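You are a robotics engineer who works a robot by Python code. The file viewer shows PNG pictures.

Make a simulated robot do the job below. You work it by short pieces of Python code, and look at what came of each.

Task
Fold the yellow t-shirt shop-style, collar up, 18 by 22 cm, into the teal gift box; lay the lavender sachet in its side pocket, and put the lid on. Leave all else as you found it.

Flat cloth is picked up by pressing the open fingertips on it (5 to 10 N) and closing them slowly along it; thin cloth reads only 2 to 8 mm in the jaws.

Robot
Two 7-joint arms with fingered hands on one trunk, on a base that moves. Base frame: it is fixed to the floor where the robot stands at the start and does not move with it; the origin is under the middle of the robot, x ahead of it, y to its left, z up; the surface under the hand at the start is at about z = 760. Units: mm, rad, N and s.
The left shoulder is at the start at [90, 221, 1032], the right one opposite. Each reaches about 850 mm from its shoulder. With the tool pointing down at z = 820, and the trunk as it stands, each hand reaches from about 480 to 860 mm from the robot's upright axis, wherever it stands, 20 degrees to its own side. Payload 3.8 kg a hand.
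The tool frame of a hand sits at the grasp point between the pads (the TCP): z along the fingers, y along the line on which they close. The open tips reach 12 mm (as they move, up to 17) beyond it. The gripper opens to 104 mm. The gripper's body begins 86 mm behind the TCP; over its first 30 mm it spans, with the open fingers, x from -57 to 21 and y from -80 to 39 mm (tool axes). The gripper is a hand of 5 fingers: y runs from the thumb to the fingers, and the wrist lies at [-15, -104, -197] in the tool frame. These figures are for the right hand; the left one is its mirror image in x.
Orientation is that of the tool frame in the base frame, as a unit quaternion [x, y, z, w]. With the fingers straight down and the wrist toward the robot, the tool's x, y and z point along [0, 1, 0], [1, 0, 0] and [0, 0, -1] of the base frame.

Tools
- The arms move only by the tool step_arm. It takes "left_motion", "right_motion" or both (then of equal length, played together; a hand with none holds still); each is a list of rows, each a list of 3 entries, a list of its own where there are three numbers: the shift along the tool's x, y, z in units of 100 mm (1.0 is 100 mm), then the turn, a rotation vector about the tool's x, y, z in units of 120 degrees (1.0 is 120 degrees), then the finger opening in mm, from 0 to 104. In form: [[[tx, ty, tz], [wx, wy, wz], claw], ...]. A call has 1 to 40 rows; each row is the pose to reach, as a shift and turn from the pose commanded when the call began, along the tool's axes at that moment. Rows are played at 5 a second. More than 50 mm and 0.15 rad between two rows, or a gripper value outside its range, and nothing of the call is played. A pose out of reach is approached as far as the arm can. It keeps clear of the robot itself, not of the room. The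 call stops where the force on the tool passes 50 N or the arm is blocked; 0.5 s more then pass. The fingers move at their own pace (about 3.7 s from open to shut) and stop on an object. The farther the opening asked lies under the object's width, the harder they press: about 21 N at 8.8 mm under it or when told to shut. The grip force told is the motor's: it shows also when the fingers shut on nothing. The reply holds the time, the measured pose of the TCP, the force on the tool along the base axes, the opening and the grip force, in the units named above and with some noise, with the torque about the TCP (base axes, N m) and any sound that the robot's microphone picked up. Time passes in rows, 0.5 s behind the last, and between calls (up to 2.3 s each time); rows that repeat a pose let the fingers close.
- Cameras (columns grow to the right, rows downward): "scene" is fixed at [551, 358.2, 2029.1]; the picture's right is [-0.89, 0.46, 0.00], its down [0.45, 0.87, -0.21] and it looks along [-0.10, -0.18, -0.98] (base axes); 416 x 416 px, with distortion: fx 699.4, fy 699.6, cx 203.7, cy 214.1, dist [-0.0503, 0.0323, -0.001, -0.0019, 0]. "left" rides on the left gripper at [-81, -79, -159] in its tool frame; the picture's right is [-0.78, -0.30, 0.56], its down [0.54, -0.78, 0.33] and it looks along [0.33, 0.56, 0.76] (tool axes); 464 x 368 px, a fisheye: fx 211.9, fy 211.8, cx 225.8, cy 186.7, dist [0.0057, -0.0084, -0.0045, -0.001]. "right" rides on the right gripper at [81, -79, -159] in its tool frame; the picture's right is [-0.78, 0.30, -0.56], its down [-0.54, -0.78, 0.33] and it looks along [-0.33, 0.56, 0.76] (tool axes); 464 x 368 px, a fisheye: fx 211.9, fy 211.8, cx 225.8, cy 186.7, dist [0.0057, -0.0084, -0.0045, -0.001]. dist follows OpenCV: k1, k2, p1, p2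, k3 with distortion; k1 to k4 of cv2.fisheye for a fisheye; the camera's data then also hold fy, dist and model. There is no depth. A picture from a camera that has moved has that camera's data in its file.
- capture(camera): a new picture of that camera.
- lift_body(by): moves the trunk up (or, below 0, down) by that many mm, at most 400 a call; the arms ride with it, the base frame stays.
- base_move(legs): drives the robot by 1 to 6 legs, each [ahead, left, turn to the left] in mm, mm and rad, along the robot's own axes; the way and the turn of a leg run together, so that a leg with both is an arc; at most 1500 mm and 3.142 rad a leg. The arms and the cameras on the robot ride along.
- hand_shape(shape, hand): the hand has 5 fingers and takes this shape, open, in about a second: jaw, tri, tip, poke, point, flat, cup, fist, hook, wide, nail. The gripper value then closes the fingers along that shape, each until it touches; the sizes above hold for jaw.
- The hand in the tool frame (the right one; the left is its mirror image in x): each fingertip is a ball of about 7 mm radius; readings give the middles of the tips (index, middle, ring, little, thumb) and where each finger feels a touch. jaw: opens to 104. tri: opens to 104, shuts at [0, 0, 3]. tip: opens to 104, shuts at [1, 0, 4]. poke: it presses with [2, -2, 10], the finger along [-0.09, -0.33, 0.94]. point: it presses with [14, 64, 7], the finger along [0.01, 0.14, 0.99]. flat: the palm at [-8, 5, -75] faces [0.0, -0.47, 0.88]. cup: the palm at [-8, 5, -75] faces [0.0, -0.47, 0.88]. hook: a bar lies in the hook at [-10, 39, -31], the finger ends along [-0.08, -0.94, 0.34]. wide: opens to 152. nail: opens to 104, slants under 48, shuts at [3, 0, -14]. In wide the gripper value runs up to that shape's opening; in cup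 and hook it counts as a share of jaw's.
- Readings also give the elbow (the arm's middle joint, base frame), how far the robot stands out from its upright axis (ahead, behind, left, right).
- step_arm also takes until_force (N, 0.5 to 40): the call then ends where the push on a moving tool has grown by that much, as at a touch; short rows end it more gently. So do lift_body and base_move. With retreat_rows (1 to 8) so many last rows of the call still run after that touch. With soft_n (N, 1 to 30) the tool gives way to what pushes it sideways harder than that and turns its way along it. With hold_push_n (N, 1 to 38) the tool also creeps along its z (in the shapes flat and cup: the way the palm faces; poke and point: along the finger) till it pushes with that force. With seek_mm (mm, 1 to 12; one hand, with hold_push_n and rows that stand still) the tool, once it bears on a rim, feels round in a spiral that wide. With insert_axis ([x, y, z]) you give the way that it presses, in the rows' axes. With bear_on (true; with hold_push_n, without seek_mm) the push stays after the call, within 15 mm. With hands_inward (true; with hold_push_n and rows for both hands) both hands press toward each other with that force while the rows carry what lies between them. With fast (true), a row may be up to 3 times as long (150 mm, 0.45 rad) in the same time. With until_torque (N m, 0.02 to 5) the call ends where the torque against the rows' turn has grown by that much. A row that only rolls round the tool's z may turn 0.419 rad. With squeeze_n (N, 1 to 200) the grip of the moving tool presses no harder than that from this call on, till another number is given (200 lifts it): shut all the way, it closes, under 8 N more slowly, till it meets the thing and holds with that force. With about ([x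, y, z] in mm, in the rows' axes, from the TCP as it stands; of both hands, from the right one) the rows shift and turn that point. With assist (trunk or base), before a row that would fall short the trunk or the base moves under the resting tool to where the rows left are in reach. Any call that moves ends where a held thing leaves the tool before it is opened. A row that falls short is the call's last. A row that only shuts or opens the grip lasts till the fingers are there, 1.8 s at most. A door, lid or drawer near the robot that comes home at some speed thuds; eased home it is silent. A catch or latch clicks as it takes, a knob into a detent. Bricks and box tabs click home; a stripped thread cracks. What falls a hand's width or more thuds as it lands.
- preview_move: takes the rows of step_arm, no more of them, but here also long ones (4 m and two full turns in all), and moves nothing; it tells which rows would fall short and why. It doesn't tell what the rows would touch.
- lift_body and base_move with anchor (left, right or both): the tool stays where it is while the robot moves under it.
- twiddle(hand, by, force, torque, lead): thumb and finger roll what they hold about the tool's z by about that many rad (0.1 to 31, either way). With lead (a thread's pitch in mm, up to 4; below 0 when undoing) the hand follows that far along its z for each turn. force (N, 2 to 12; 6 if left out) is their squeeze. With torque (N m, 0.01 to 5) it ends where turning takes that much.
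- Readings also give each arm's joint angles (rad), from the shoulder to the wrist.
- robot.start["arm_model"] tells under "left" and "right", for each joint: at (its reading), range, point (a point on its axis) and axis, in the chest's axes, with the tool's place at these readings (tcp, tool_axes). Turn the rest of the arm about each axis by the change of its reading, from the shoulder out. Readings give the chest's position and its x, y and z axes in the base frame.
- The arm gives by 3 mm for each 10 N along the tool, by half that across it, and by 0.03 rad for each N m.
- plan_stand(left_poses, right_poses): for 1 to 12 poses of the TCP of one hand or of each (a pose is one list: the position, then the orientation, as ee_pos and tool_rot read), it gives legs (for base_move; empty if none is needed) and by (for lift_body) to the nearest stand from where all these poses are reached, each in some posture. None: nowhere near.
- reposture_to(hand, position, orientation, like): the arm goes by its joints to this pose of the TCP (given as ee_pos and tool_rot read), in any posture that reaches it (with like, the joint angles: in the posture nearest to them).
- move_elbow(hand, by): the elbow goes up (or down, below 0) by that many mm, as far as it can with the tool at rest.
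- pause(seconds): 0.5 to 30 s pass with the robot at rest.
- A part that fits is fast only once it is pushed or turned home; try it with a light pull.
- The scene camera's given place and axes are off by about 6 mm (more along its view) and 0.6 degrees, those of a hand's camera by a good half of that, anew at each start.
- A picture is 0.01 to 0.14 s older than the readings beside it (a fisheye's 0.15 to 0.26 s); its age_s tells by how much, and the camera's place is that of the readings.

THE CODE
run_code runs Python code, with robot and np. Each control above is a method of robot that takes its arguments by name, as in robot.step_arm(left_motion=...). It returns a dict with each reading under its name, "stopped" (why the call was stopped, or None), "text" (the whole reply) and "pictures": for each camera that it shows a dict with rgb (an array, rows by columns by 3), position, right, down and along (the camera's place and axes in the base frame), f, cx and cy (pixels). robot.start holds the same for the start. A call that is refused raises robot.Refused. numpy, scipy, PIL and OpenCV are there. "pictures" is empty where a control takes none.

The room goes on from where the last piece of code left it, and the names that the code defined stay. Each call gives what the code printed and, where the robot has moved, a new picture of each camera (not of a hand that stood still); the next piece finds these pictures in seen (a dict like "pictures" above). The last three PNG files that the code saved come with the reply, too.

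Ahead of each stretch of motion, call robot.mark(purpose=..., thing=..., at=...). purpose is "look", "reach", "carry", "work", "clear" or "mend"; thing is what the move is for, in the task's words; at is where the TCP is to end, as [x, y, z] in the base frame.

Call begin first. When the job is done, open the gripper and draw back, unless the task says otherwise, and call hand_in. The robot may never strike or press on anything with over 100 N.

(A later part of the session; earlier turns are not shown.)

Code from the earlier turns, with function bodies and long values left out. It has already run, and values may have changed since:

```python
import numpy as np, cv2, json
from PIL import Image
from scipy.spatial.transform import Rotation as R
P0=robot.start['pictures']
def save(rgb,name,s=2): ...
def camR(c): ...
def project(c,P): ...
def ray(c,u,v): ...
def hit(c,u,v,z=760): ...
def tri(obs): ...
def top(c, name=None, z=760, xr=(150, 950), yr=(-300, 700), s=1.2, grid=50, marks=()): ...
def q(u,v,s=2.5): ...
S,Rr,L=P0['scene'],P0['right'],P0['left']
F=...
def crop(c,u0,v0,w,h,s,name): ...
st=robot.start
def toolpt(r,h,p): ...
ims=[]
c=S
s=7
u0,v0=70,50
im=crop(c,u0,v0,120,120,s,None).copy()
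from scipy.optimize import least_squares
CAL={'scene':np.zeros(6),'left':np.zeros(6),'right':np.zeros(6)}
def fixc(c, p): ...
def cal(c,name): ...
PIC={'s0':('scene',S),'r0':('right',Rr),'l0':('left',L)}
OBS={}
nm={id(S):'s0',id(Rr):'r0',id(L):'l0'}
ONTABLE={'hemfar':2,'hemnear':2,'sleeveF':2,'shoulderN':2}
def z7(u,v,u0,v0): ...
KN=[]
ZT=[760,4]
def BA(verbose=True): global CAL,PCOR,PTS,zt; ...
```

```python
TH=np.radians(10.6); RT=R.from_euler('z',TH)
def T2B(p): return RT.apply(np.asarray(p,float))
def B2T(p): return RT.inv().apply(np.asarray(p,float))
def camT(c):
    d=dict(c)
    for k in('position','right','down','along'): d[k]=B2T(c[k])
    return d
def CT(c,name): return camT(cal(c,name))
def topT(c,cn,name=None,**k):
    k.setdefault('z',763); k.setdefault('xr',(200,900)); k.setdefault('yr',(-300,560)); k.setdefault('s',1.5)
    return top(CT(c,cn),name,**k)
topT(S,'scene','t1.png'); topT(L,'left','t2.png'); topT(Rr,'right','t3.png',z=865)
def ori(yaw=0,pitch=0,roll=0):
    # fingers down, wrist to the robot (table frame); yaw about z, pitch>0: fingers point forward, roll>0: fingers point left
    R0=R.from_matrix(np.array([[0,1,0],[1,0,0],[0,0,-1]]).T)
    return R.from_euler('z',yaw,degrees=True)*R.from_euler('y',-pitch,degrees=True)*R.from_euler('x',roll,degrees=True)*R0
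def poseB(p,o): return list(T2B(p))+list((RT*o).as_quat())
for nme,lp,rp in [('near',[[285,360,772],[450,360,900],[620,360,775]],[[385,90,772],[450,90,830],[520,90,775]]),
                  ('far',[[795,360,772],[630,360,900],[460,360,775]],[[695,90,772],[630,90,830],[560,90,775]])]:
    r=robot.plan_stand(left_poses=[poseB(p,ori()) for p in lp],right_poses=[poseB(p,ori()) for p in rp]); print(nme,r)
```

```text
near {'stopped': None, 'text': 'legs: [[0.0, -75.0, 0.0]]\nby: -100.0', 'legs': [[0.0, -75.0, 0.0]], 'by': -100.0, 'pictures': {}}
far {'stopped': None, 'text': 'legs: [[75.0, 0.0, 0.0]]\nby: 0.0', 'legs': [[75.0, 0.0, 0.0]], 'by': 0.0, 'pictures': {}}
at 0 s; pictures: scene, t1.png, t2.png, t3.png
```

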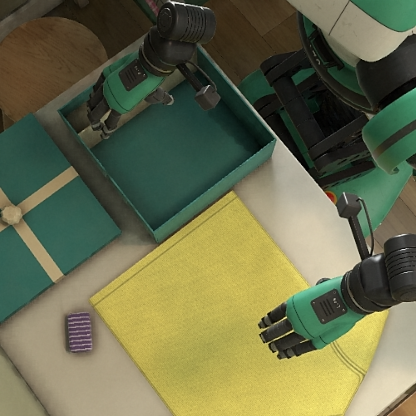

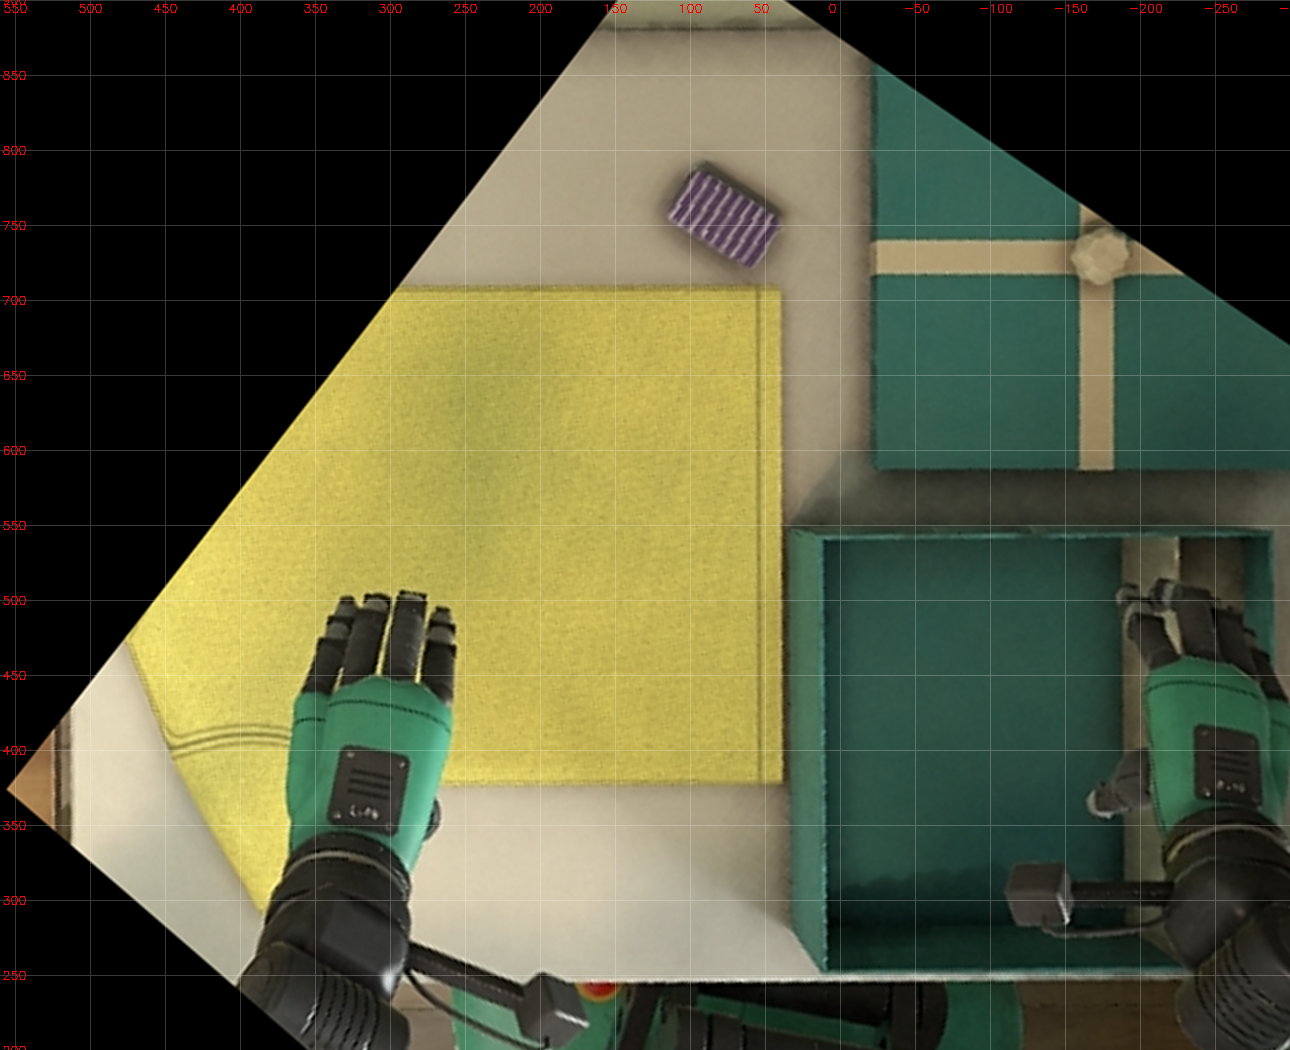

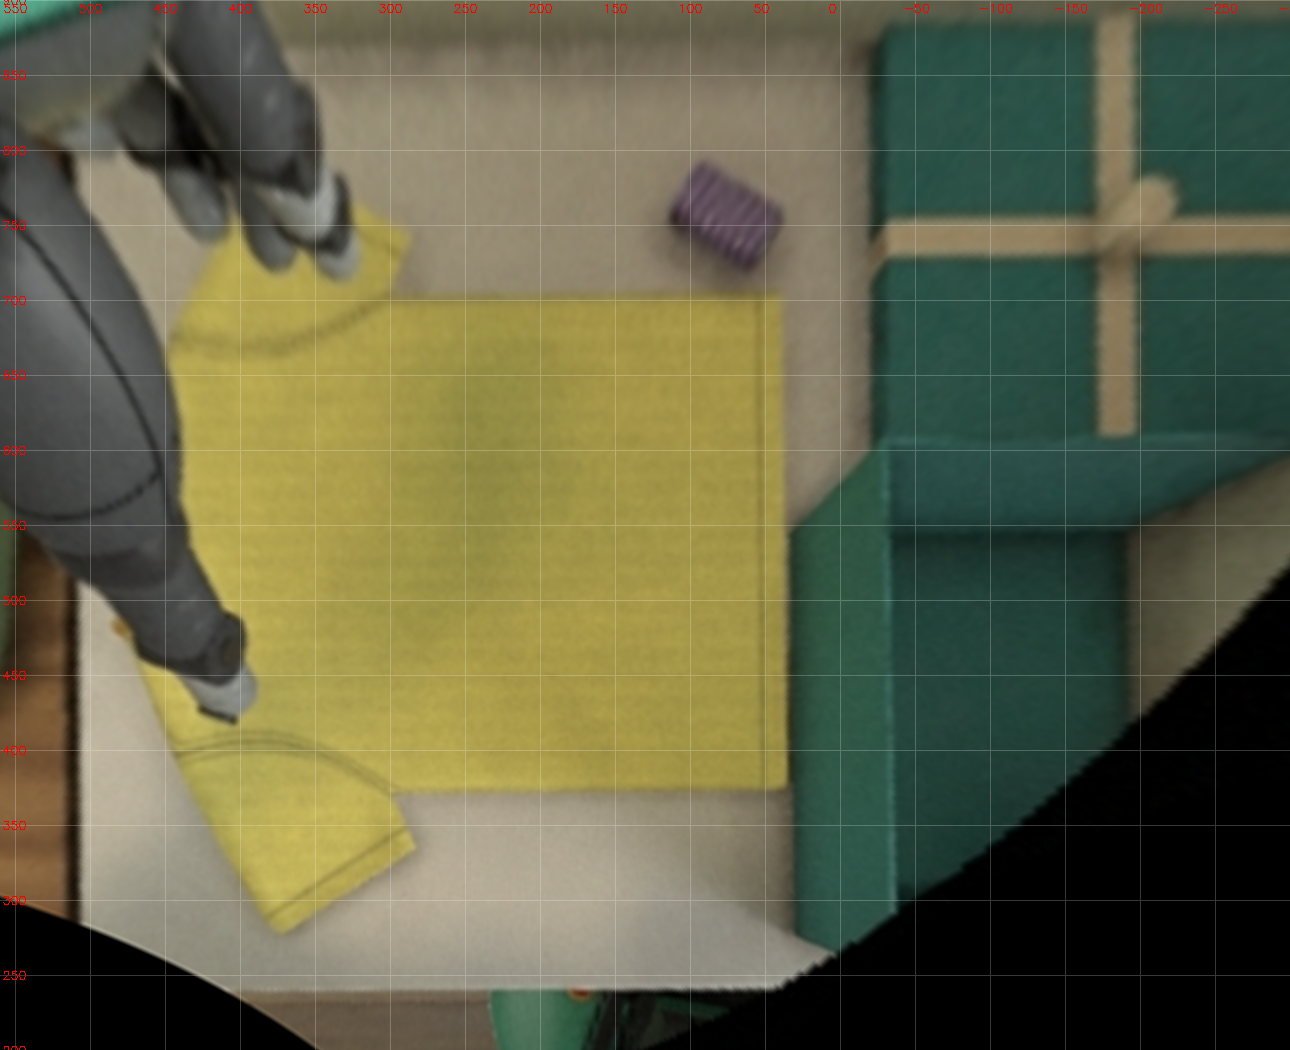

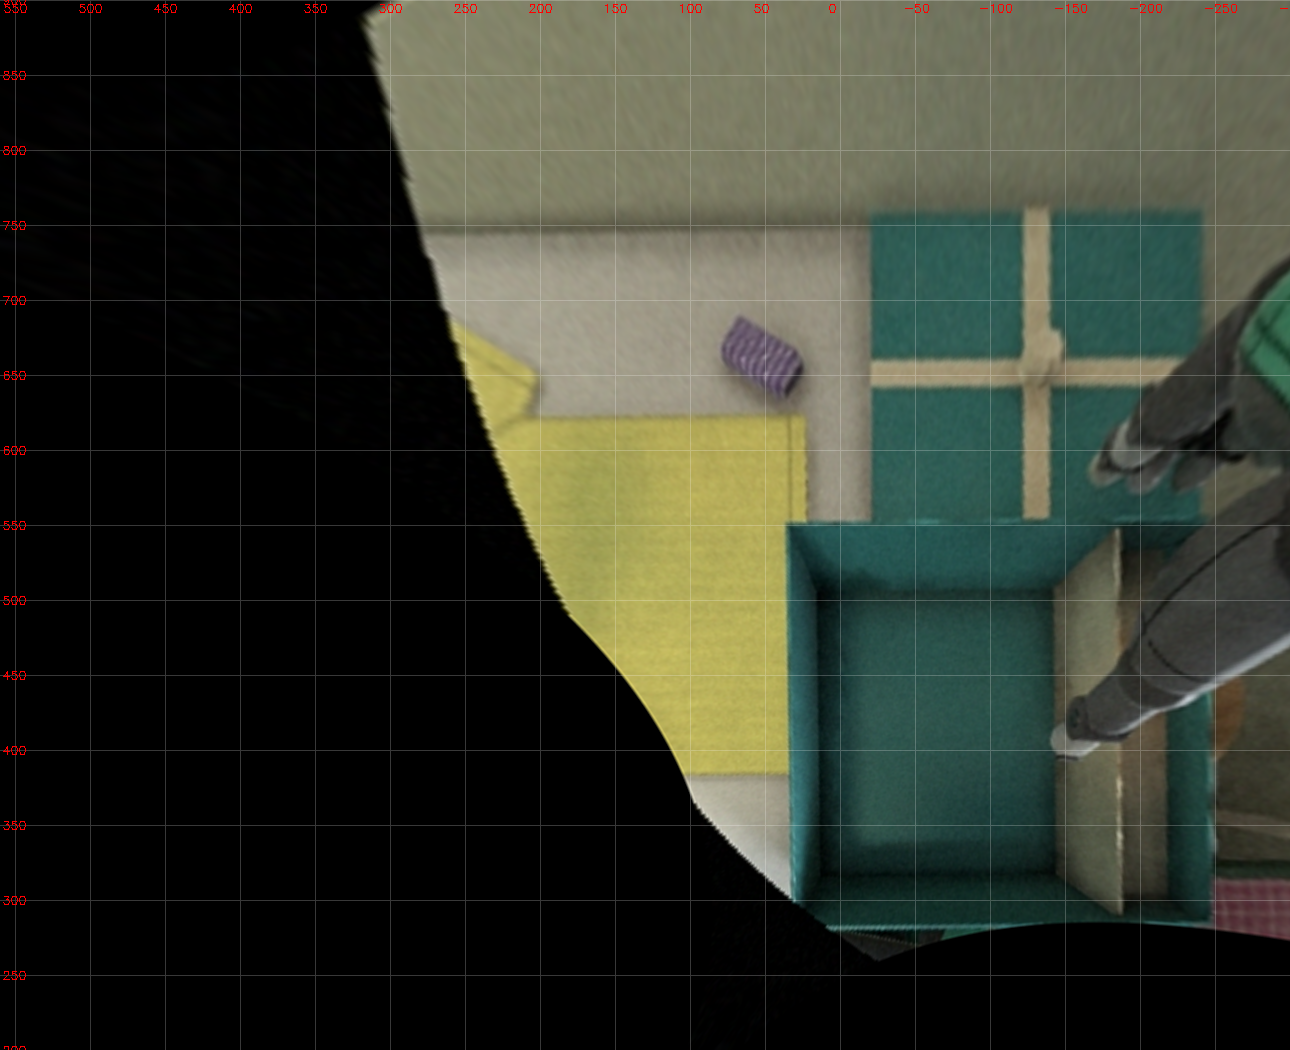

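```python
AM=robot.start['arm_model']
def fk(h,qj):
    m=AM[h]; Rc=np.eye(3); t=np.zeros(3); pts=[]; axs=[]
    for i in range(7):
        p=np.array(m['point'][i]); a=np.array(m['axis'][i]); a=a/np.linalg.norm(a)
        pts.append(Rc@p+t); axs.append(Rc@a)
        Ri=R.from_rotvec(a*(qj[i]-m['at'][i])).as_matrix()
        t=t+Rc@(p-Ri@p); Rc=Rc@Ri
    return Rc@np.array(m['tcp'])+t, Rc@R.from_matrix(np.array(m['tool_axes']).T).as_matrix(), np.array(pts), np.array(axs)
def chest(X,Y,hd=0,dz=0,pit=16.4,fwd=54.4):
    Rz=R.from_euler('z',hd,degrees=True)
    return np.array([X,Y,0])+Rz.apply([fwd,3,1043.5+dz]), (Rz*R.from_euler('y',pit,degrees=True)).as_matrix()
def ik(h,p,o,ch,q0):
    cp,cR=ch; pt=cR.T@(np.array(p)-cp); Rt=cR.T@o.as_matrix()
    rg=np.array(AM[h]['range']); mid=rg.mean(1); hw=(rg[:,1]-rg[:,0])/2
    def f(x):
        P,Rm,_,_=fk(h,x)
        return np.r_[(P-pt),200*R.from_matrix(Rm@Rt.T).as_rotvec(),0.6*((x-mid)/hw)**5,0.15*(x-q0)]
    s=least_squares(f,np.clip(q0,rg[:,0]+.02,rg[:,1]-.02),bounds=(rg[:,0]+.01,rg[:,1]-.01))
    x=s.x; P,Rm,pts,_=fk(h,x)
    return x,np.linalg.norm(s.fun[:6]),np.min(np.minimum(x-rg[:,0],rg[:,1]-x)),pts@cR.T+cp
def chk(h,seq,ch,q0=None):
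    qq=np.array(AM[h]['at']) if q0 is None else np.array(q0)
    for p,o in seq:
        qq,e,mg,pts=ik(h,p,o,ch,qq); print(' ',h,np.round(p),'err %.1f marg %.2f'%(e,mg),qq.round(2),'elb',pts[3].round())
for X,Y,dz in [(-200,200,0),(-130,200,0),(-130,200,100)]:
    print(X,Y,dz); ch=chest(X,Y,0,dz)
    chk('left',[([300,362,772],ori()),([450,362,900],ori()),([605,362,775],ori())],ch)
    chk('right',[([395,95,772],ori()),([450,95,830],ori()),([510,95,775],ori())],ch)
for X,Y,dz in [(-130,200,0),(-60,200,0),(-10,200,0),(-10,200,100)]:
    print(X,Y,dz); ch=chest(X,Y,0,dz)
    chk('left',[([783,362,772],ori()),([630,362,900],ori()),([478,362,775],ori())],ch)
    chk('right',[([690,95,772],ori()),([630,95,830],ori()),([570,95,775],ori())],ch)
```

```text
-200 200 0
  left [300 362 772] err 0.0 marg 0.23 [ 0.84  0.88 -0.72  2.28  0.55 -1.55  0.96] elb [ 18. 637. 874.]
  left [450 362 900] err 0.0 marg 0.53 [ 1.63  0.73 -1.09  1.67  0.94 -1.47  0.82] elb [125. 598. 993.]
  left [605 362 775] err 0.0 marg 0.51 [ 1.65  0.19 -1.17  0.55  0.93 -0.97  0.39] elb [180. 453. 983.]
  right [395  95 772] err 0.0 marg 0.58 [ 1.8   0.77 -1.68  1.88 -2.28  1.2  -1.86] elb [ 123. -200. 1015.]
  right [450  95 830] err 0.0 marg 0.78 [ 1.95  0.67 -1.71  1.66 -2.08  1.16 -2.01] elb [ 139. -176. 1052.]
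  right [510  95 775] err 0.0 marg 0.80 [ 1.87  0.5  -1.77  1.32 -2.06  0.99 -2.11] elb [ 162. -134. 1030.]
-130 200 0
  left [300 362 772] err 5.2 marg 0.01 [ 2.18  1.12 -2.14  2.5   0.76 -1.23  1.57] elb [ 108.  677. 1064.]
  left [450 362 900] err 0.0 marg 0.54 [ 2.1   0.94 -1.66  1.98  1.18 -1.29  1.1 ] elb [ 153.  643. 1077.]
  left [605 362 775] err 0.0 marg 0.96 [ 1.74  0.56 -1.57  1.21  1.05 -1.    0.81] elb [ 224.  553. 1003.]
  right [395  95 772] err 0.0 marg 0.36 [ 1.79  0.87 -1.71  2.15 -2.35  1.3  -1.72] elb [ 172. -224. 1016.]
  right [450  95 830] err 0.0 marg 0.55 [ 1.97  0.8  -1.71  1.96 -2.14  1.26 -1.86] elb [ 186. -207. 1053.]
  right [510  95 775] err 0.0 marg 0.68 [ 1.89  0.67 -1.78  1.68 -2.18  1.09 -1.92] elb [ 209. -177. 1034.]
-130 200 100
  left [300 362 772] err 0.0 marg 0.14 [ 0.21  0.74 -0.5   2.38  0.13 -1.4   0.83] elb [-29. 610. 905.]
  left [450 362 900] err 0.0 marg 0.50 [ 1.12  0.78 -0.82  1.99  0.65 -1.51  0.87] elb [140. 614. 997.]
  left [605 362 775] err 0.0 marg 0.80 [ 1.25  0.39 -0.96  1.07  0.58 -1.02  0.6 ] elb [201. 514. 988.]
  right [395  95 772] err 0.0 marg 0.28 [ 1.66  0.81 -1.86  2.03 -2.58  1.15 -1.59] elb [ 179. -209. 1080.]
  right [450  95 830] err 0.0 marg 0.50 [ 1.81  0.76 -1.82  1.9  -2.36  1.12 -1.74] elb [ 193. -199. 1114.]
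  right [510  95 775] err 0.0 marg 0.51 [ 1.73  0.6  -1.87  1.57 -2.36  0.94 -1.81] elb [ 216. -161. 1092.]
-130 200 0
  left [783 362 772] err 74.7 marg 0.16 [ 1.62 -0.07  0.01  0.19 -0.1  -0.66  0.12] elb [253. 404. 993.]
  left [630 362 900] err 0.0 marg 0.51 [ 1.48  0.16 -0.44  1.03  0.35 -1.49  0.28] elb [242. 458. 951.]
  left [478 362 775] err 0.0 marg 0.56 [ 1.09  0.71 -0.81  1.86  0.59 -1.44  0.8 ] elb [146. 598. 883.]
  right [690  95 772] err 8.2 marg 0.16 [ 1.74 -0.05 -1.45  0.19 -1.93  0.83 -2.81] elb [ 251.   27. 1002.]
  right [630  95 830] err 0.0 marg 0.65 [ 1.91  0.36 -1.69  1.01 -1.91  1.01 -2.36] elb [ 246.  -93. 1044.]
  right [570  95 775] err 0.0 marg 0.78 [ 1.88  0.53 -1.77  1.38 -2.08  1.   -2.08] elb [ 229. -141. 1032.]
-60 200 0
  left [783 362 772] err 20.8 marg 0.16 [ 1.66 -0.02 -0.5   0.19  0.38 -0.83  0.16] elb [ 323.  403. 1000.]
  left [630 362 900] err 0.0 marg 0.55 [ 1.61  0.61 -1.03  1.47  0.88 -1.45  0.71] elb [283. 570. 985.]
  left [478 362 775] err 0.0 marg 0.37 [ 1.4   1.01 -1.27  2.15  0.74 -1.34  1.15] elb [198. 656. 961.]
  right [690  95 772] err 0.0 marg 0.72 [ 1.79  0.38 -1.66  1.06 -2.04  0.97 -2.29] elb [ 313. -101. 1012.]
  right [630  95 830] err 0.0 marg 0.84 [ 1.95  0.57 -1.72  1.46 -2.02  1.1  -2.11] elb [ 293. -152. 1053.]
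  right [570  95 775] err 0.0 marg 0.67 [ 1.89  0.69 -1.78  1.73 -2.19  1.1  -1.9 ] elb [ 276. -182. 1035.]
-10 200 0
  left [783 362 772] err 0.0 marg 0.54 [ 1.44  0.14 -0.59  0.72  0.42 -1.12  0.29] elb [359. 447. 936.]
  left [630 362 900] err 0.0 marg 0.53 [ 1.64  0.75 -1.11  1.72  0.95 -1.48  0.85] elb [311. 605. 995.]
  left [478 362 775] err 0.0 marg 0.18 [ 1.44  1.11 -1.36  2.33  0.72 -1.36  1.26] elb [228. 672. 976.]
  right [690  95 772] err 0.0 marg 0.72 [ 1.8   0.54 -1.67  1.38 -2.14  1.04 -2.11] elb [ 348. -143. 1014.]
  right [630  95 830] err 0.0 marg 0.78 [ 1.96  0.69 -1.72  1.7  -2.09  1.17 -1.99] elb [ 326. -181. 1054.]
  right [570  95 775] err 0.0 marg 0.57 [ 1.89  0.78 -1.79  1.94 -2.26  1.18 -1.79] elb [ 310. -204. 1034.]
-10 200 100
  left [783 362 772] err 0.0 marg 0.35 [ 1.42  0.04 -0.61  0.39  0.42 -0.83  0.24] elb [ 358.  419. 1031.]
  left [630 362 900] err 0.0 marg 0.60 [ 1.27  0.7  -0.92  1.73  0.69 -1.41  0.8 ] elb [ 291.  593. 1015.]
  left [478 362 775] err 0.0 marg 0.31 [ 0.92  1.   -1.11  2.2   0.39 -1.27  1.19] elb [200. 656. 996.]
  right [690  95 772] err 0.0 marg 0.61 [ 1.67  0.47 -1.77  1.25 -2.26  0.87 -2.02] elb [ 350. -124. 1075.]
  right [630  95 830] err 0.0 marg 0.60 [ 1.81  0.65 -1.81  1.65 -2.27  1.03 -1.87] elb [ 332. -172. 1114.]
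  right [570  95 775] err 0.0 marg 0.39 [ 1.73  0.72 -1.89  1.83 -2.47  1.04 -1.67] elb [ 318. -189. 1093.]
at 0 s; pictures: none, as the robot has not moved
```

```python
LAST=dict(robot.start)
def rd(r,show=True):
    global LAST
    LAST.update({k:v for k,v in r.items() if k!='pictures'})
    if show:
        print('t',r.get('t'),'stopped:',r.get('stopped'))
        for h in('left','right'):
            if h+'_ee_pos' in r:
                p,o=cur(h); e=(o*ori().inv()).as_euler('ZYX',degrees=True)
                print(' ',h,p.round(1),'ypr',np.round([e[0],-e[1],e[2]],1),'F',B2T(r[h+'_force']).round(1),'w',r[h+'_gripper_width'],'gf',r[h+'_finger_force'])
    return r
def cur(h): return B2T(LAST[h+'_ee_pos']), RT.inv()*R.from_quat(LAST[h+'_tool_rot'])
def baseT():
    x,y,a=LAST['robot x, y, heading']; p=B2T([x,y,0]); return p[0],p[1],np.degrees(a-TH)
def legto(X,Y,hd):
    x,y,a=LAST['robot x, y, heading']; t=T2B([X,Y,0]); da=np.radians(hd)+TH-a
    d=R.from_euler('z',-(a+da/2)).apply([t[0]-x,t[1]-y,0]); k=1/np.sinc(da/2/np.pi)
    return [float(d[0]*k),float(d[1]*k),float(da)]
lg=legto(-185,160,0); print(lg)
robot.mark(purpose='reach',thing='yellow t-shirt, near sleeve and hem',at=list(T2B([300,362,772])))
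r=rd(robot.base_move(legs=[lg])); print(r['text']); print(baseT())
```

```text
[-196.64442980285966, 145.1057916990205, 0.18400490071139894]
t 2.4 stopped: None
  left [ 208.2  522.9 1012.3] ypr [-0.3 -0.3 -0.2] F [-0.3  0.1  0. ] w 103.6 gf 0.0
  right [290.7 131.9 960.9] ypr [0.1 0.6 0.2] F [-0.4  0.1  0. ] w 103.6 gf 0.1
t: 2.4
left_ee_pos: [108.5, 552.3, 1012.3]
left_tool_rot: [0.641, 0.768, -0.003, 0.0]
left_force: [-0.3, 0.0, 0.0]
left_torque: [0.0, -0.04, 0.0]
left_gripper_width: 103.6
left_finger_force: 0.0
left_shape: jaw
left_fingertips: [[-6.2, 57.4, 3.4], [10.6, 58.5, 3.5], [28.2, 59.1, 0.5], [43.4, 56.8, -19.2], [0.1, -58.6, 2.0]]
left_joint angles: [0.417, 1.222, 0.726, 2.307, 1.47, -1.909, 0.515]
left_elbow: [-180.0, 643.9, 954.9]
right_ee_pos: [261.5, 183.1, 960.9]
right_tool_rot: [0.638, 0.77, 0.005, 0.002]
right_force: [-0.4, 0.0, 0.0]
right_torque: [-0.01, -0.08, -0.02]
right_gripper_width: 103.6
right_finger_force: 0.1
right_shape: jaw
right_fingertips: [[6.1, 58.2, 3.0], [-10.7, 59.1, 4.3], [-28.0, 58.8, 0.1], [-42.8, 57.8, -19.2], [0.2, -59.3, 2.4]]
right_joint angles: [1.773, 0.539, -1.094, 2.145, -2.091, 1.915, -1.782]
right_elbow: [202.9, -151.1, 1024.1]
trunk travel left (down, up): [-125.0, 331.0]
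robot x, y, heading: [-209.1, 127.5, 0.179]
stands out: [550.0, 380.0, 580.0, 410.0]
chest position: [-158.6, 137.3, 1043.3]
chest axes: [[0.9434, 0.1754, -0.2813], [-0.1829, 0.9831, -0.0005], [0.2765, 0.052, 0.9596]]
(np.float64(-182.07798430404998), np.float64(163.78848442968794), np.float64(-0.3440554671582653))
at 2 s; pictures: scene, right, left
```

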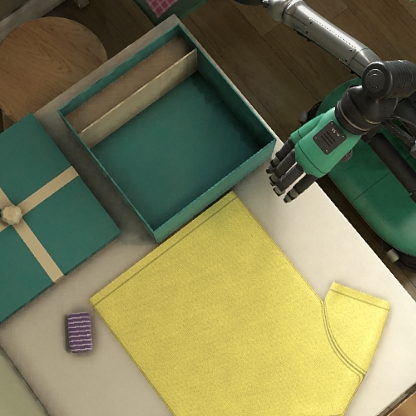

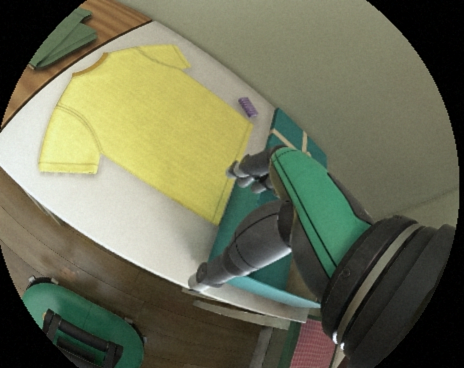

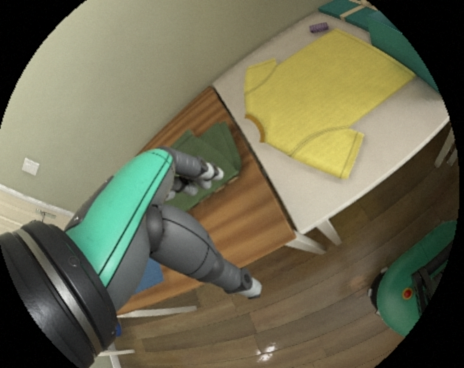

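```python
P1=dict(seen); ST1=dict(LAST)
topT(P1['left'],'left','t1.png',yr=(-20,600),s=1.6); topT(P1['right'],'right','t2.png',yr=(-20,600),s=1.6); topT(P1['scene'],'scene','t3.png')
```

```text
at 2 s; pictures: t1.png, t2.png, t3.png
```

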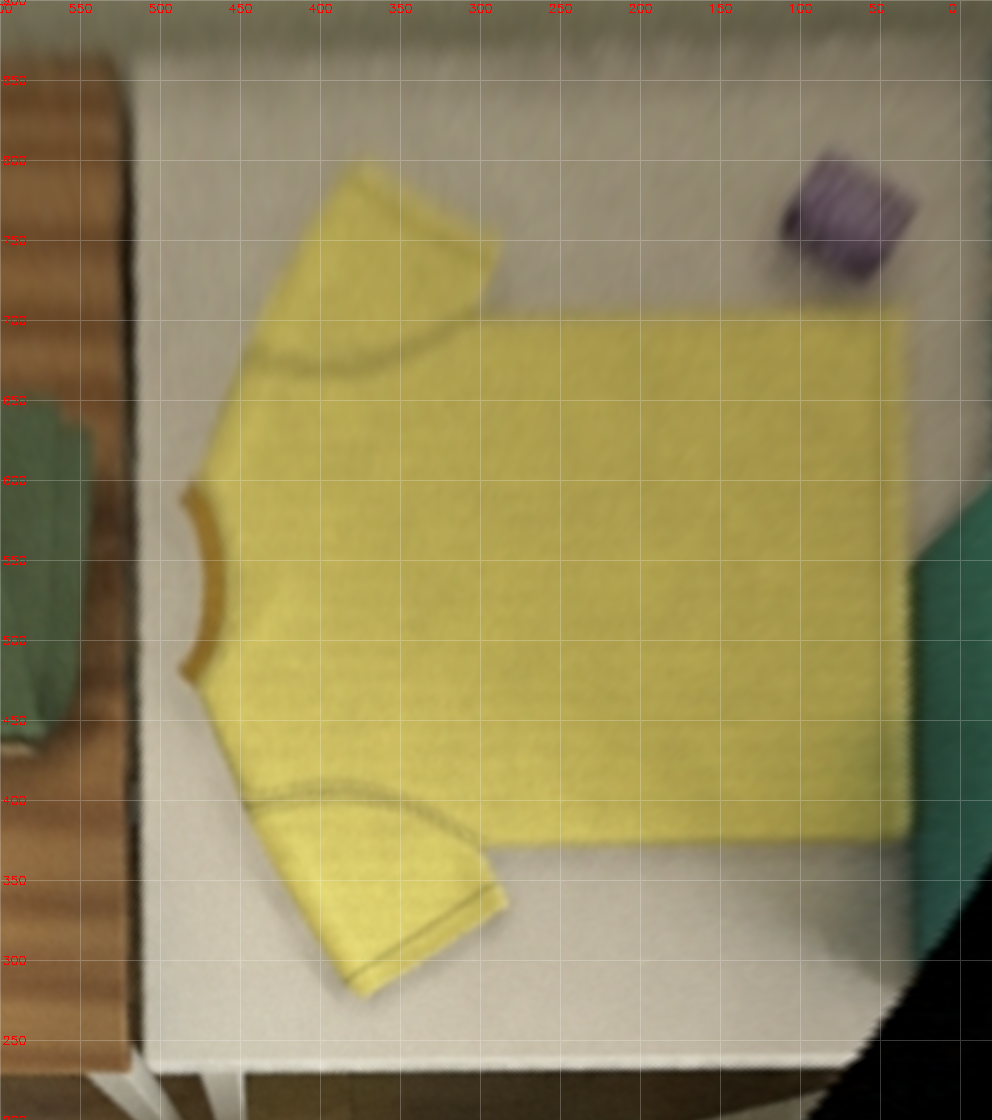

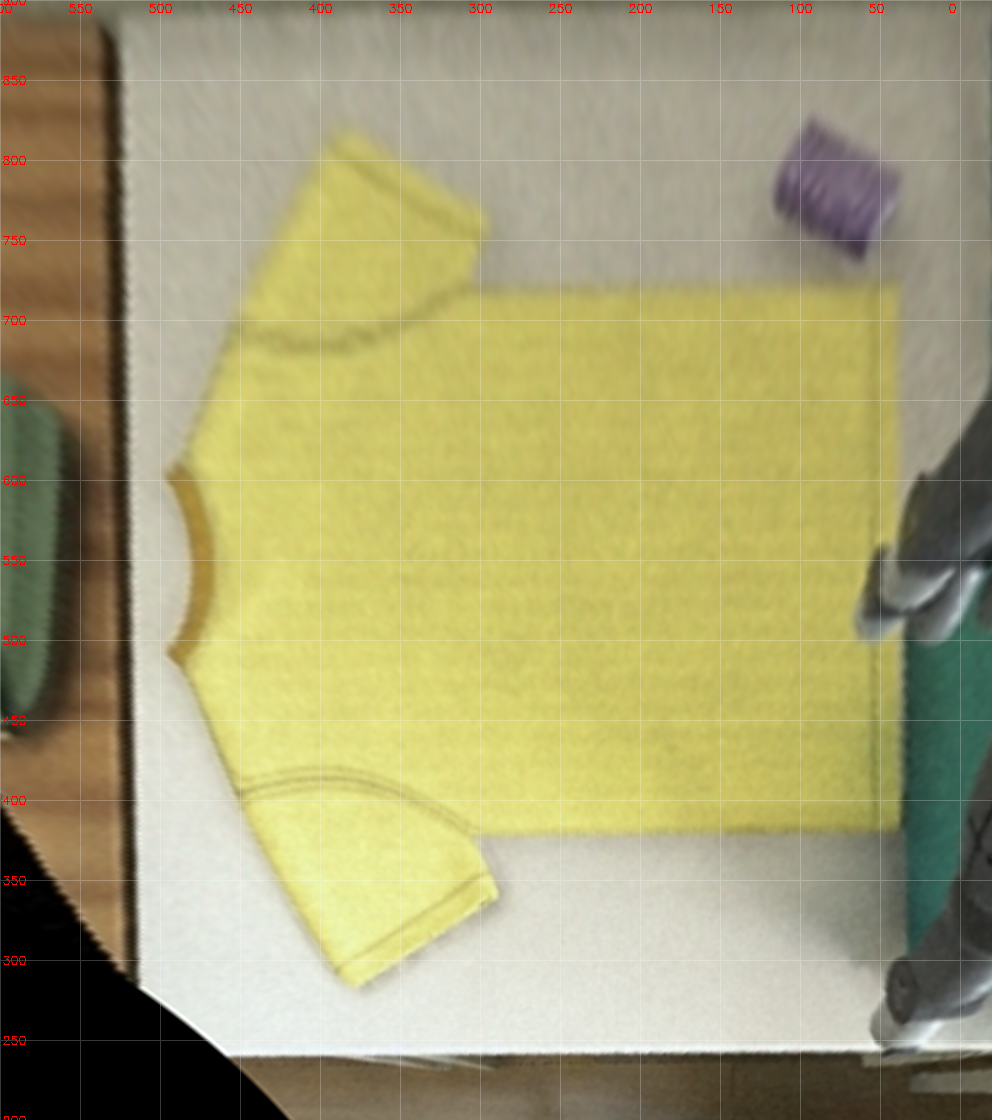

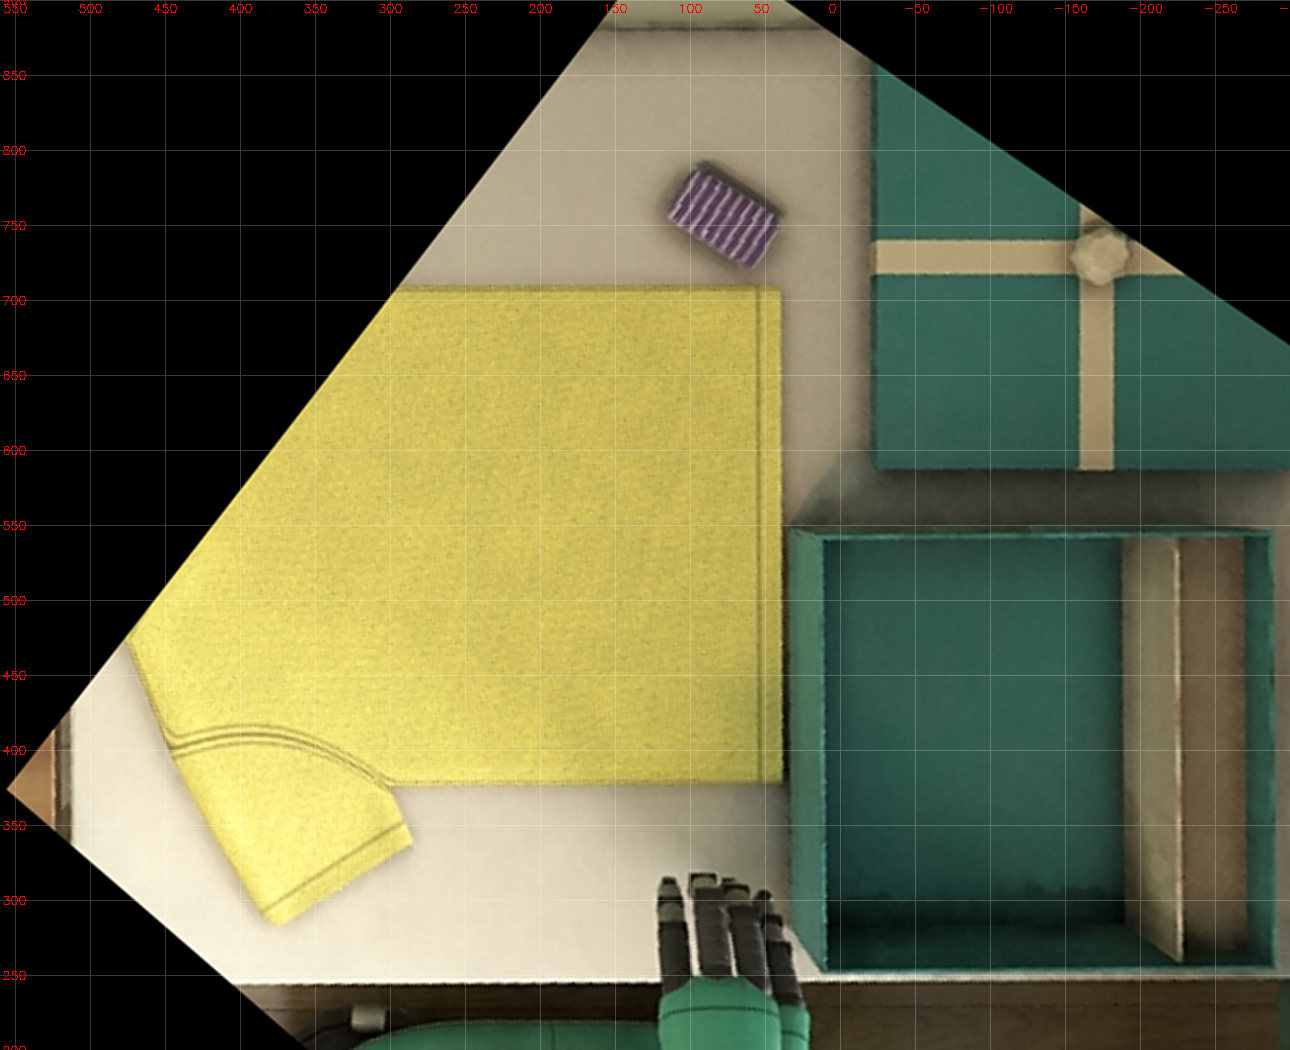

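```python
def unrect(c,cn,col,row,z=763,xr=(200,900),yr=(-300,560),s=1.5):
    return project(CT(c,cn),np.array([xr[1]-(row+.5)/s,yr[1]-(col+.5)/s,z]))
PIC['l1']=('left',P1['left']); PIC['r1']=('right',P1['right'])
new={'l1':{'sleeveNt':(366,999),'sleeveNl':(509,906),'hemnear':(910,838),'hemfar':(910,308),'sleeveFt':(366,157),'sleeveF':(503,237),'neckN':(179,668),'neckF':(180,499),'shoulderN':(245,808)},
'r1':{'sleeveNt':(356,990),'sleeveNl':(499,893),'hemnear':(902,831),'hemfar':(900,286),'sleeveFt':(345,128),'sleeveF':(490,215),'neckN':(167,654),'neckF':(167,476),'shoulderN':(237,798)}}
for p,d in new.items():
    for k,(a,b) in d.items():
        OBS.setdefault(k,[]).append((p,*unrect(PIC[p][1],PIC[p][0],a,b,yr=(-20,600),s=1.6))); ONTABLE[k]=2
for k,(a,b) in {'sleeveNt':(277,927),'sleeveNl':(413,842)}.items(): OBS[k].append(('s0',*unrect(S,'scene',a,b)))
for k,(a,b) in {'sleeveNt':(283,937),'sleeveNl':(416,849)}.items(): OBS[k].append(('l0',*unrect(L,'left',a,b)))
BA()
for k in PTS: print(k,B2T(PTS[k]).round(1))

from scipy.spatial.transform import Slerp
from scipy.interpolate import PchipInterpolator
CMD={h:cur(h) for h in('left','right')}
def rows(h,seq,base=None):
    p0,o0=CMD[h] if base is None else base; out=[]
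    for p,o,w in seq:
        out.append([(o0.inv().apply(np.asarray(p,float)-p0)/100).tolist(),((o0.inv()*o).as_rotvec()/np.radians(120)).tolist(),float(w)])
    return out
def path(h,way,n,w0=None,ease=True,start=None):
    # smooth path through waypoints (p,o,w), n rows
    p0,o0=CMD[h] if start is None else start
    w0=LAST[h+'_gripper_width'] if w0 is None else w0
    Ps=np.array([p0]+[np.asarray(w[0],float) for w in way]); Os=[o0]+[w[1] for w in way]; Ws=np.array([w0]+[w[2] for w in way],float)
    d=[max(np.linalg.norm(Ps[i+1]-Ps[i]),(Os[i].inv()*Os[i+1]).magnitude()*300,1e-3) for i in range(len(way))]
    s=np.r_[0,np.cumsum(d)]; s/=s[-1]
    u=np.arange(1,n+1)/n
    if ease: u=0.45*u+0.55*(1-np.cos(np.pi*u))/2
    u=np.clip(u,0,1)
    P=PchipInterpolator(s,Ps)(u); O=Slerp(s,R.concatenate(Os))(u); W=np.interp(u,s,Ws)
    return [(P[i],O[i],float(np.clip(W[i],0,104))) for i in range(n)]
def go(left=None,right=None,show=True,**k):
    a={}
    if left is not None: a['left_motion']=rows('left',left)
    if right is not None: a['right_motion']=rows('right',right)
    r=robot.step_arm(**a,**k); rd(r,show)
    for h,sq in(('left',left),('right',right)):
        if sq is None: continue
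        p,o=cur(h); e=np.linalg.norm(p-sq[-1][0])
        if r['stopped'] is None and 'hold_push_n' not in k and e<4: CMD[h]=(np.array(sq[-1][0],float),sq[-1][1])
        else: CMD[h]=(p,o)
    for ln in r['text'].split('\n'):
        if not any(ln.startswith(x) for x in('t:','left_','right_','trunk','robot x','stands','chest')): print('  >',ln)
    return r
def prev(left=None,right=None):
    a={}
    if left is not None: a['left_motion']=rows('left',left)
    if right is not None: a['right_motion']=rows('right',right)
    r=robot.preview_move(**a); print(r['text']); return r
def mark(purpose,thing,p): robot.mark(purpose=purpose,thing=thing,at=[float(x) for x in T2B(p)])
lp=path('left',[([290,385,850],ori(),50),([300,364,795],ori(),34)],14)
rp=path('right',[([385,112,850],ori(),50),([402,102,795],ori(),34)],14)
prev(lp,rp)
```

```text
cost 31.663607403280004 zt 763.5999444832571
scene [ 0.1  1.3 -1. ] [-0.18 -0.05 -0.75]
left [1.6 2.3 5.3] [-0.02 -0.06  0.03]
right [5.1 1.5 0.7] [-0.8  -0.09 -0.32]
r0 [-0.9  1.8  0. ] [-0.15 -0.11  0.01]
l0 [-3.7  0.  -3.9] [ 0.11 -0.14 -0.03]
l1 [-0.2 -1.   1.5] [-0.02 -0.14 -0.02]
r1 [-1.5  1.3  1.3] [-0.17 -0.12 -0.13]
hemfar [685.4 171.  765.6] [[0.1, -0.2], [0.2, 0.3], [-0.2, -0.1], [-0.8, 0.2], [-0.1, -0.1]]
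hemnear [361.5 107.9 765.8] [[-0.5, -0.3], [0.1, 0.2], [0.1, 0.4], [-0.3, -0.6]]
boxFL [529.4 133.1 867.8] [[0.0, 0.9], [-0.0, 0.0], [0.8, -0.3]]
lidFL [846.3 139.8 785.9] [[0.2, -0.3], [0.2, 0.4]]
lidFR [ 904.5 -140.3  786. ] [[-0.1, 0.1], [-0.1, -0.2]]
ribL [716.6 113.5 783.1] [[-0.4, -0.4], [-0.2, 1.0], [-0.5, -1.0]]
ribN [608.2 -45.7 800.6] [[-0.1, 1.1], [-0.2, 0.3], [2.0, -1.0]]
ribF [869.3   1.  790.7] [[-0.2, 0.3], [-0.2, -0.4]]
knob [743.4 -22.9 800.8] [[0.0, -0.1], [0.1, -0.0], [-0.2, 0.2]]
sachet [724.6 217.1 772.9] [[0.0, -0.2], [0.2, 0.0], [-0.5, 0.4]]
sleeveF [679.3 422.5 765.7] [[-0.1, -0.0], [-0.6, -0.3], [0.4, 0.3], [0.0, 0.3]]
shoulderN [305.8 511.8 765.4] [[0.1, 0.5], [0.1, 1.2], [0.7, -0.4], [0.2, -0.2]]
boxFLb [529.9 134.6 764.2] [[0.0, 0.3], [0.3, -0.1]]
sleeveNt [203.  418.7 765.6] [[-0.3, 0.2], [0.0, 0.0], [0.1, -1.0], [-0.4, -0.5]]
sleeveNl [276.8 342.1 765.7] [[-0.2, -0.3], [0.0, 0.8], [0.3, 0.1], [-0.3, -0.2]]
sleeveFt [714.1 517.1 765.8] [[-0.3, 0.4], [0.3, 0.4]]
neckN [383.5 569.9 765.5] [[0.1, -0.1], [-0.1, -0.1]]
neckF [488.7 588.8 765.5] [[-0.1, -0.6], [-0.4, 0.1]]
hemfar [705.1  42.  765.6]
hemnear [375.2  39.6 765.8]
boxFL [544.9  33.4 867.8]
lidFL [857.6 -18.3 785.9]
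lidFR [ 863.2 -304.3  786. ]
ribL [725.2 -20.2 783.1]
ribN [ 589.4 -156.8  800.6]
ribF [ 854.6 -158.9  790.7]
knob [ 726.5 -159.3  800.8]
sachet [752.2  80.1 772.9]
sleeveF [745.4 290.3 765.7]
shoulderN [394.7 446.8 765.4]
boxFLb [545.6  34.8 764.2]
sleeveNt [276.6 374.3 765.6]
sleeveNl [335.  285.3 765.7]
sleeveFt [797.  377.  765.8]
neckN [481.8 489.6 765.5]
neckF [588.7 488.9 765.5]
every row is in reach
left fingertips at the last pose, as now bent (base frame): [[286.0, 417.0, 792.0], [284.0, 434.0, 791.0], [282.0, 451.0, 795.0], [276.0, 465.0, 814.0], [170.0, 402.0, 793.0]]
right fingertips at the last pose, as now bent (base frame): [[433.0, 190.0, 792.0], [437.0, 174.0, 791.0], [440.0, 157.0, 795.0], [441.0, 142.0, 814.0], [319.0, 163.0, 793.0]]
at 2 s; pictures: scene
```

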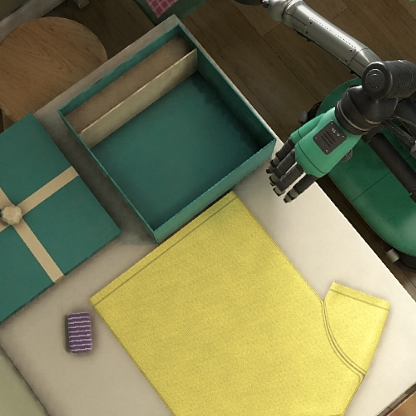

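```python
oR=ori(0,0,-9)
lp=path('left',[([295,390,860],ori(),40),([310,369,795],ori(),30)],15)
rp=path('right',[([385,106,860],ori(0,0,-6),40),([400,92,795],oR,30)],15)
mark('reach','yellow t-shirt, near sleeve and hem',[310,369,795])
r=go(lp,rp)
for h in('left','right'): print(r[h+'_fingertips'],r[h+'_joint angles'],B2T(r[h+'_elbow']).round())
print(r['chest position'],r['chest axes'])
```

```text
t 5.9 stopped: None
  left [310.4 367.7 794.4] ypr [-0.1 -0.1  0.1] F [-0.2  0.   0.6] w 30.1 gf 0.1
  right [400.8  90.5 794.2] ypr [-0. -0. -9.] F [-0.4 -0.2  0.4] w 30.1 gf 0.1
  > left joints allow a turn about the tool's z of: [0.524, -1.92]
  > right joints allow a turn about the tool's z of: [2.269, -0.873]
[[-6.0, 21.8, 4.4], [10.7, 21.1, 3.3], [27.0, 22.1, -0.4], [43.2, 24.8, -12.0], [-0.3, -23.2, 2.7]] [-0.394, 2.166, 0.473, 2.334, 0.956, -0.862, 1.511] [  39.  618. 1151.]
[[6.6, 22.2, 3.4], [-10.7, 22.1, 4.0], [-27.0, 23.1, 0.3], [-43.5, 23.4, -11.4], [-0.4, -22.9, 2.9]] [1.693, 0.586, -1.503, 1.843, -2.368, 1.51, -1.929] [ 165. -196.  991.]
[-157.3, 136.8, 1042.6] [[0.9429, 0.1752, -0.2832], [-0.1826, 0.9832, 0.0001], [0.2785, 0.0517, 0.9591]]
at 6 s; pictures: scene, right, left
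```

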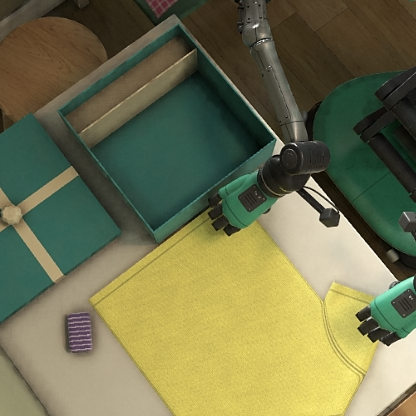

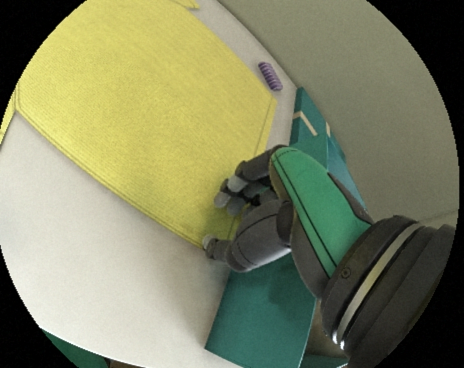

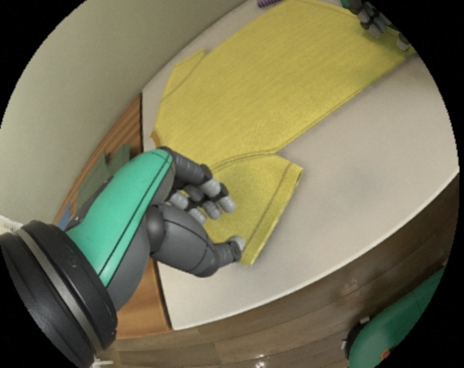

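```python
def tipsT(h):
    p,o=cur(h); return p+o.apply(LAST[h+'_fingertips'])
a=topT(seen['left'],'left',z=765,xr=(240,420),yr=(270,460),s=3.5,grid=20,marks=tipsT('left'))
b=topT(seen['right'],'right',z=765,xr=(320,500),yr=(10,200),s=3.5,grid=20,marks=tipsT('right'))
Image.fromarray(np.hstack([a,b])).save('a.png')
print(tipsT('left').round(1),tipsT('right').round(1))
lp=path('left',[([450,369,900],ori(),0),([590,369,785],ori(),0)],20)
rp=path('right',[([450,92,820],oR,0),([500,92,785],oR,0)],20)
prev(lp,rp)
```

```text
[[332.2 361.6 790. ]
 [331.6 378.3 791.1]
 [332.6 394.6 794.8]
 [335.3 410.8 806.4]
 [287.2 367.4 791.7]] [[423.   96.5 789.8]
 [422.9  79.3 791.9]
 [423.9  63.8 798.1]
 [424.2  49.3 812.2]
 [377.9  89.7 791.4]]
left hand would fall short: row 18, 19, 20 (row 18: joint 1, 2 at its end (1 is at the shoulder); short by 10.0 mm and 0.0 rad; another posture of the arm reaches the last pose; with assist the robot looks for a place from which the rows are in reach)
left fingertips at the last pose, as now bent (base frame): [[535.0, 469.0, 781.0], [531.0, 486.0, 781.0], [529.0, 501.0, 785.0], [529.0, 518.0, 797.0], [490.0, 467.0, 782.0]]
right fingertips at the last pose, as now bent (base frame): [[496.0, 191.0, 780.0], [499.0, 175.0, 783.0], [503.0, 160.0, 789.0], [506.0, 146.0, 803.0], [453.0, 177.0, 782.0]]
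at 6 s; pictures: scene, a.png
```

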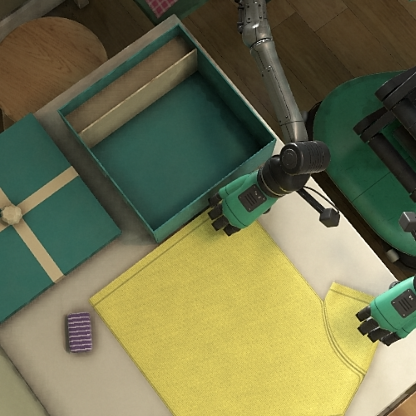

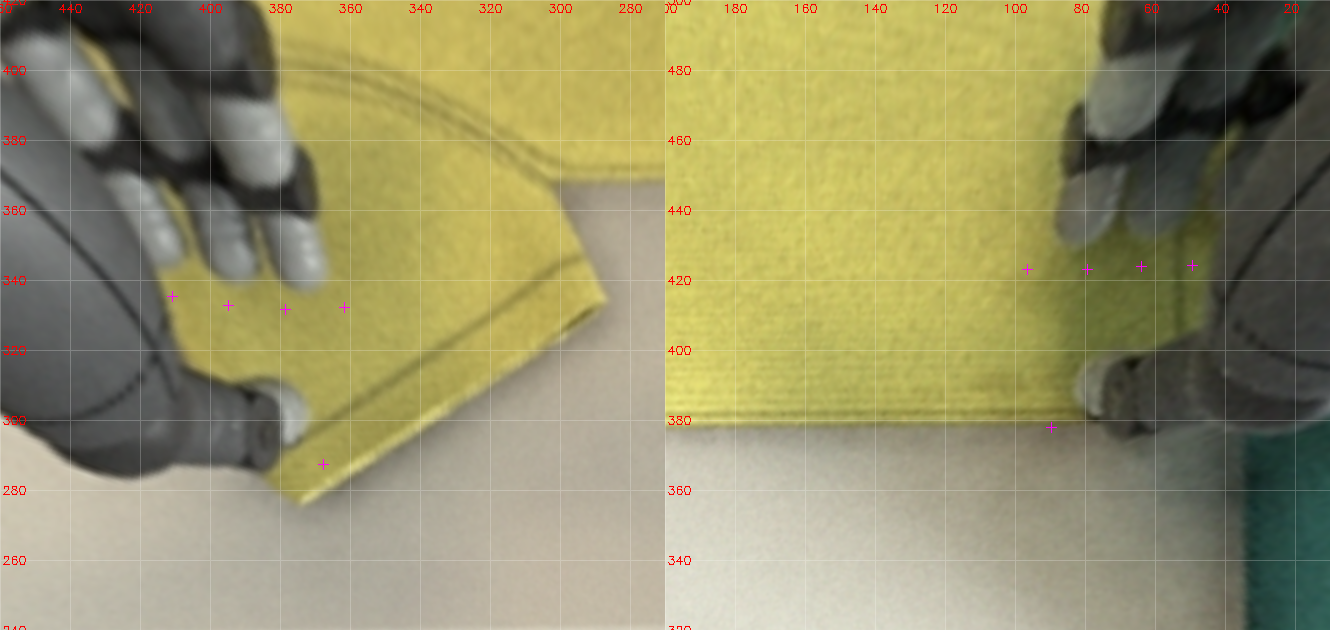

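```python
def chestnow():
    return B2T(LAST['chest position']), RT.inv().as_matrix()@np.array(LAST['chest axes']).T
ch=chestnow(); h='left'; qj=np.array(LAST['left_joint angles'])
def jac(h,qj):
    P,Rm,pts,axs=fk(h,qj); return np.vstack([np.cross(axs,P-pts).T,200*axs.T])
P,Rm,pts,_=fk(h,qj); print(ch[1]@P+ch[0],cur(h)[0])
for sgn in (1,-1):
    x=qj.copy(); nprev=None; print('dir',sgn)
    for i in range(121):
        n=np.linalg.svd(jac(h,x))[2][-1]
        if nprev is None: n=n*sgn
        elif n@nprev<0: n=-n
        nprev=n
        if i%10==0: print(x.round(2),(ch[1]@fk(h,x)[2][3]+ch[0]).round())
        x=x+0.03*n
        P1_,R1_,_,_=fk(h,x); e=np.r_[P-P1_,200*R.from_matrix(Rm@R1_.T).as_rotvec()]; x=x+np.linalg.pinv(jac(h,x))@e
```

```text
[310.8609962  367.78466149 795.47527942] [310.43078565 367.66999785 794.4       ]
dir 1
[-0.39  2.17  0.47  2.33  0.96 -0.86  1.51] [  40.  618. 1151.]
[-0.28  2.33  0.33  2.33  0.96 -0.73  1.64] [  45.  590. 1191.]
[-0.22  2.5   0.23  2.33  0.93 -0.6   1.8 ] [  49.  553. 1226.]
[-0.18  2.67  0.16  2.33  0.85 -0.48  1.98] [  52.  514. 1253.]
[-0.16  2.8   0.11  2.33  0.73 -0.39  2.2 ] [  54.  478. 1269.]
[-0.15  2.91  0.08  2.33  0.58 -0.33  2.42] [  55.  449. 1278.]
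[-0.14  3.    0.05  2.33  0.4  -0.29  2.65] [  56.  425. 1283.]
[-0.14  3.07  0.03  2.33  0.22 -0.27  2.87] [  56.  404. 1285.]
[-0.14  3.14  0.01  2.33  0.04 -0.26  3.1 ] [  56.  386. 1286.]
[-0.14  3.2  -0.01  2.33 -0.15 -0.27  3.32] [  56.  367. 1285.]
[-0.14  3.27 -0.03  2.33 -0.33 -0.28  3.55] [  55.  348. 1283.]
[-0.14  3.35 -0.06  2.33 -0.5  -0.31  3.78] [  55.  326. 1280.]
[-0.15  3.45 -0.09  2.33 -0.67 -0.36  4.  ] [  54.  299. 1272.]
dir -1
[-0.39  2.17  0.47  2.33  0.96 -0.86  1.51] [  40.  618. 1151.]
[-0.55  2.04  0.65  2.33  0.94 -0.97  1.41] [  35.  636. 1114.]
[-0.73  1.96  0.84  2.33  0.92 -1.05  1.34] [  31.  646. 1085.]
[-0.92  1.91  1.05  2.33  0.9  -1.11  1.29] [  28.  651. 1061.]
[-1.12  1.88  1.26  2.33  0.89 -1.16  1.25] [  26.  653. 1042.]
[-1.32  1.87  1.47  2.33  0.87 -1.2   1.21] [  23.  655. 1024.]
[-1.53  1.87  1.69  2.33  0.85 -1.25  1.17] [  21.  654. 1008.]
[-1.73  1.89  1.9   2.33  0.83 -1.29  1.13] [ 19. 653. 990.]
[-1.93  1.92  2.11  2.33  0.81 -1.34  1.08] [ 16. 651. 970.]
[-2.12  1.97  2.32  2.33  0.77 -1.39  1.03] [ 13. 645. 946.]
[-2.3   2.05  2.51  2.33  0.72 -1.46  0.95] [  9. 635. 916.]
[-2.44  2.18  2.68  2.33  0.66 -1.55  0.85] [  4. 617. 879.]
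[-2.55  2.34  2.82  2.33  0.56 -1.64  0.72] [ -1. 587. 840.]
at 6 s; pictures: none, as the robot has not moved
```

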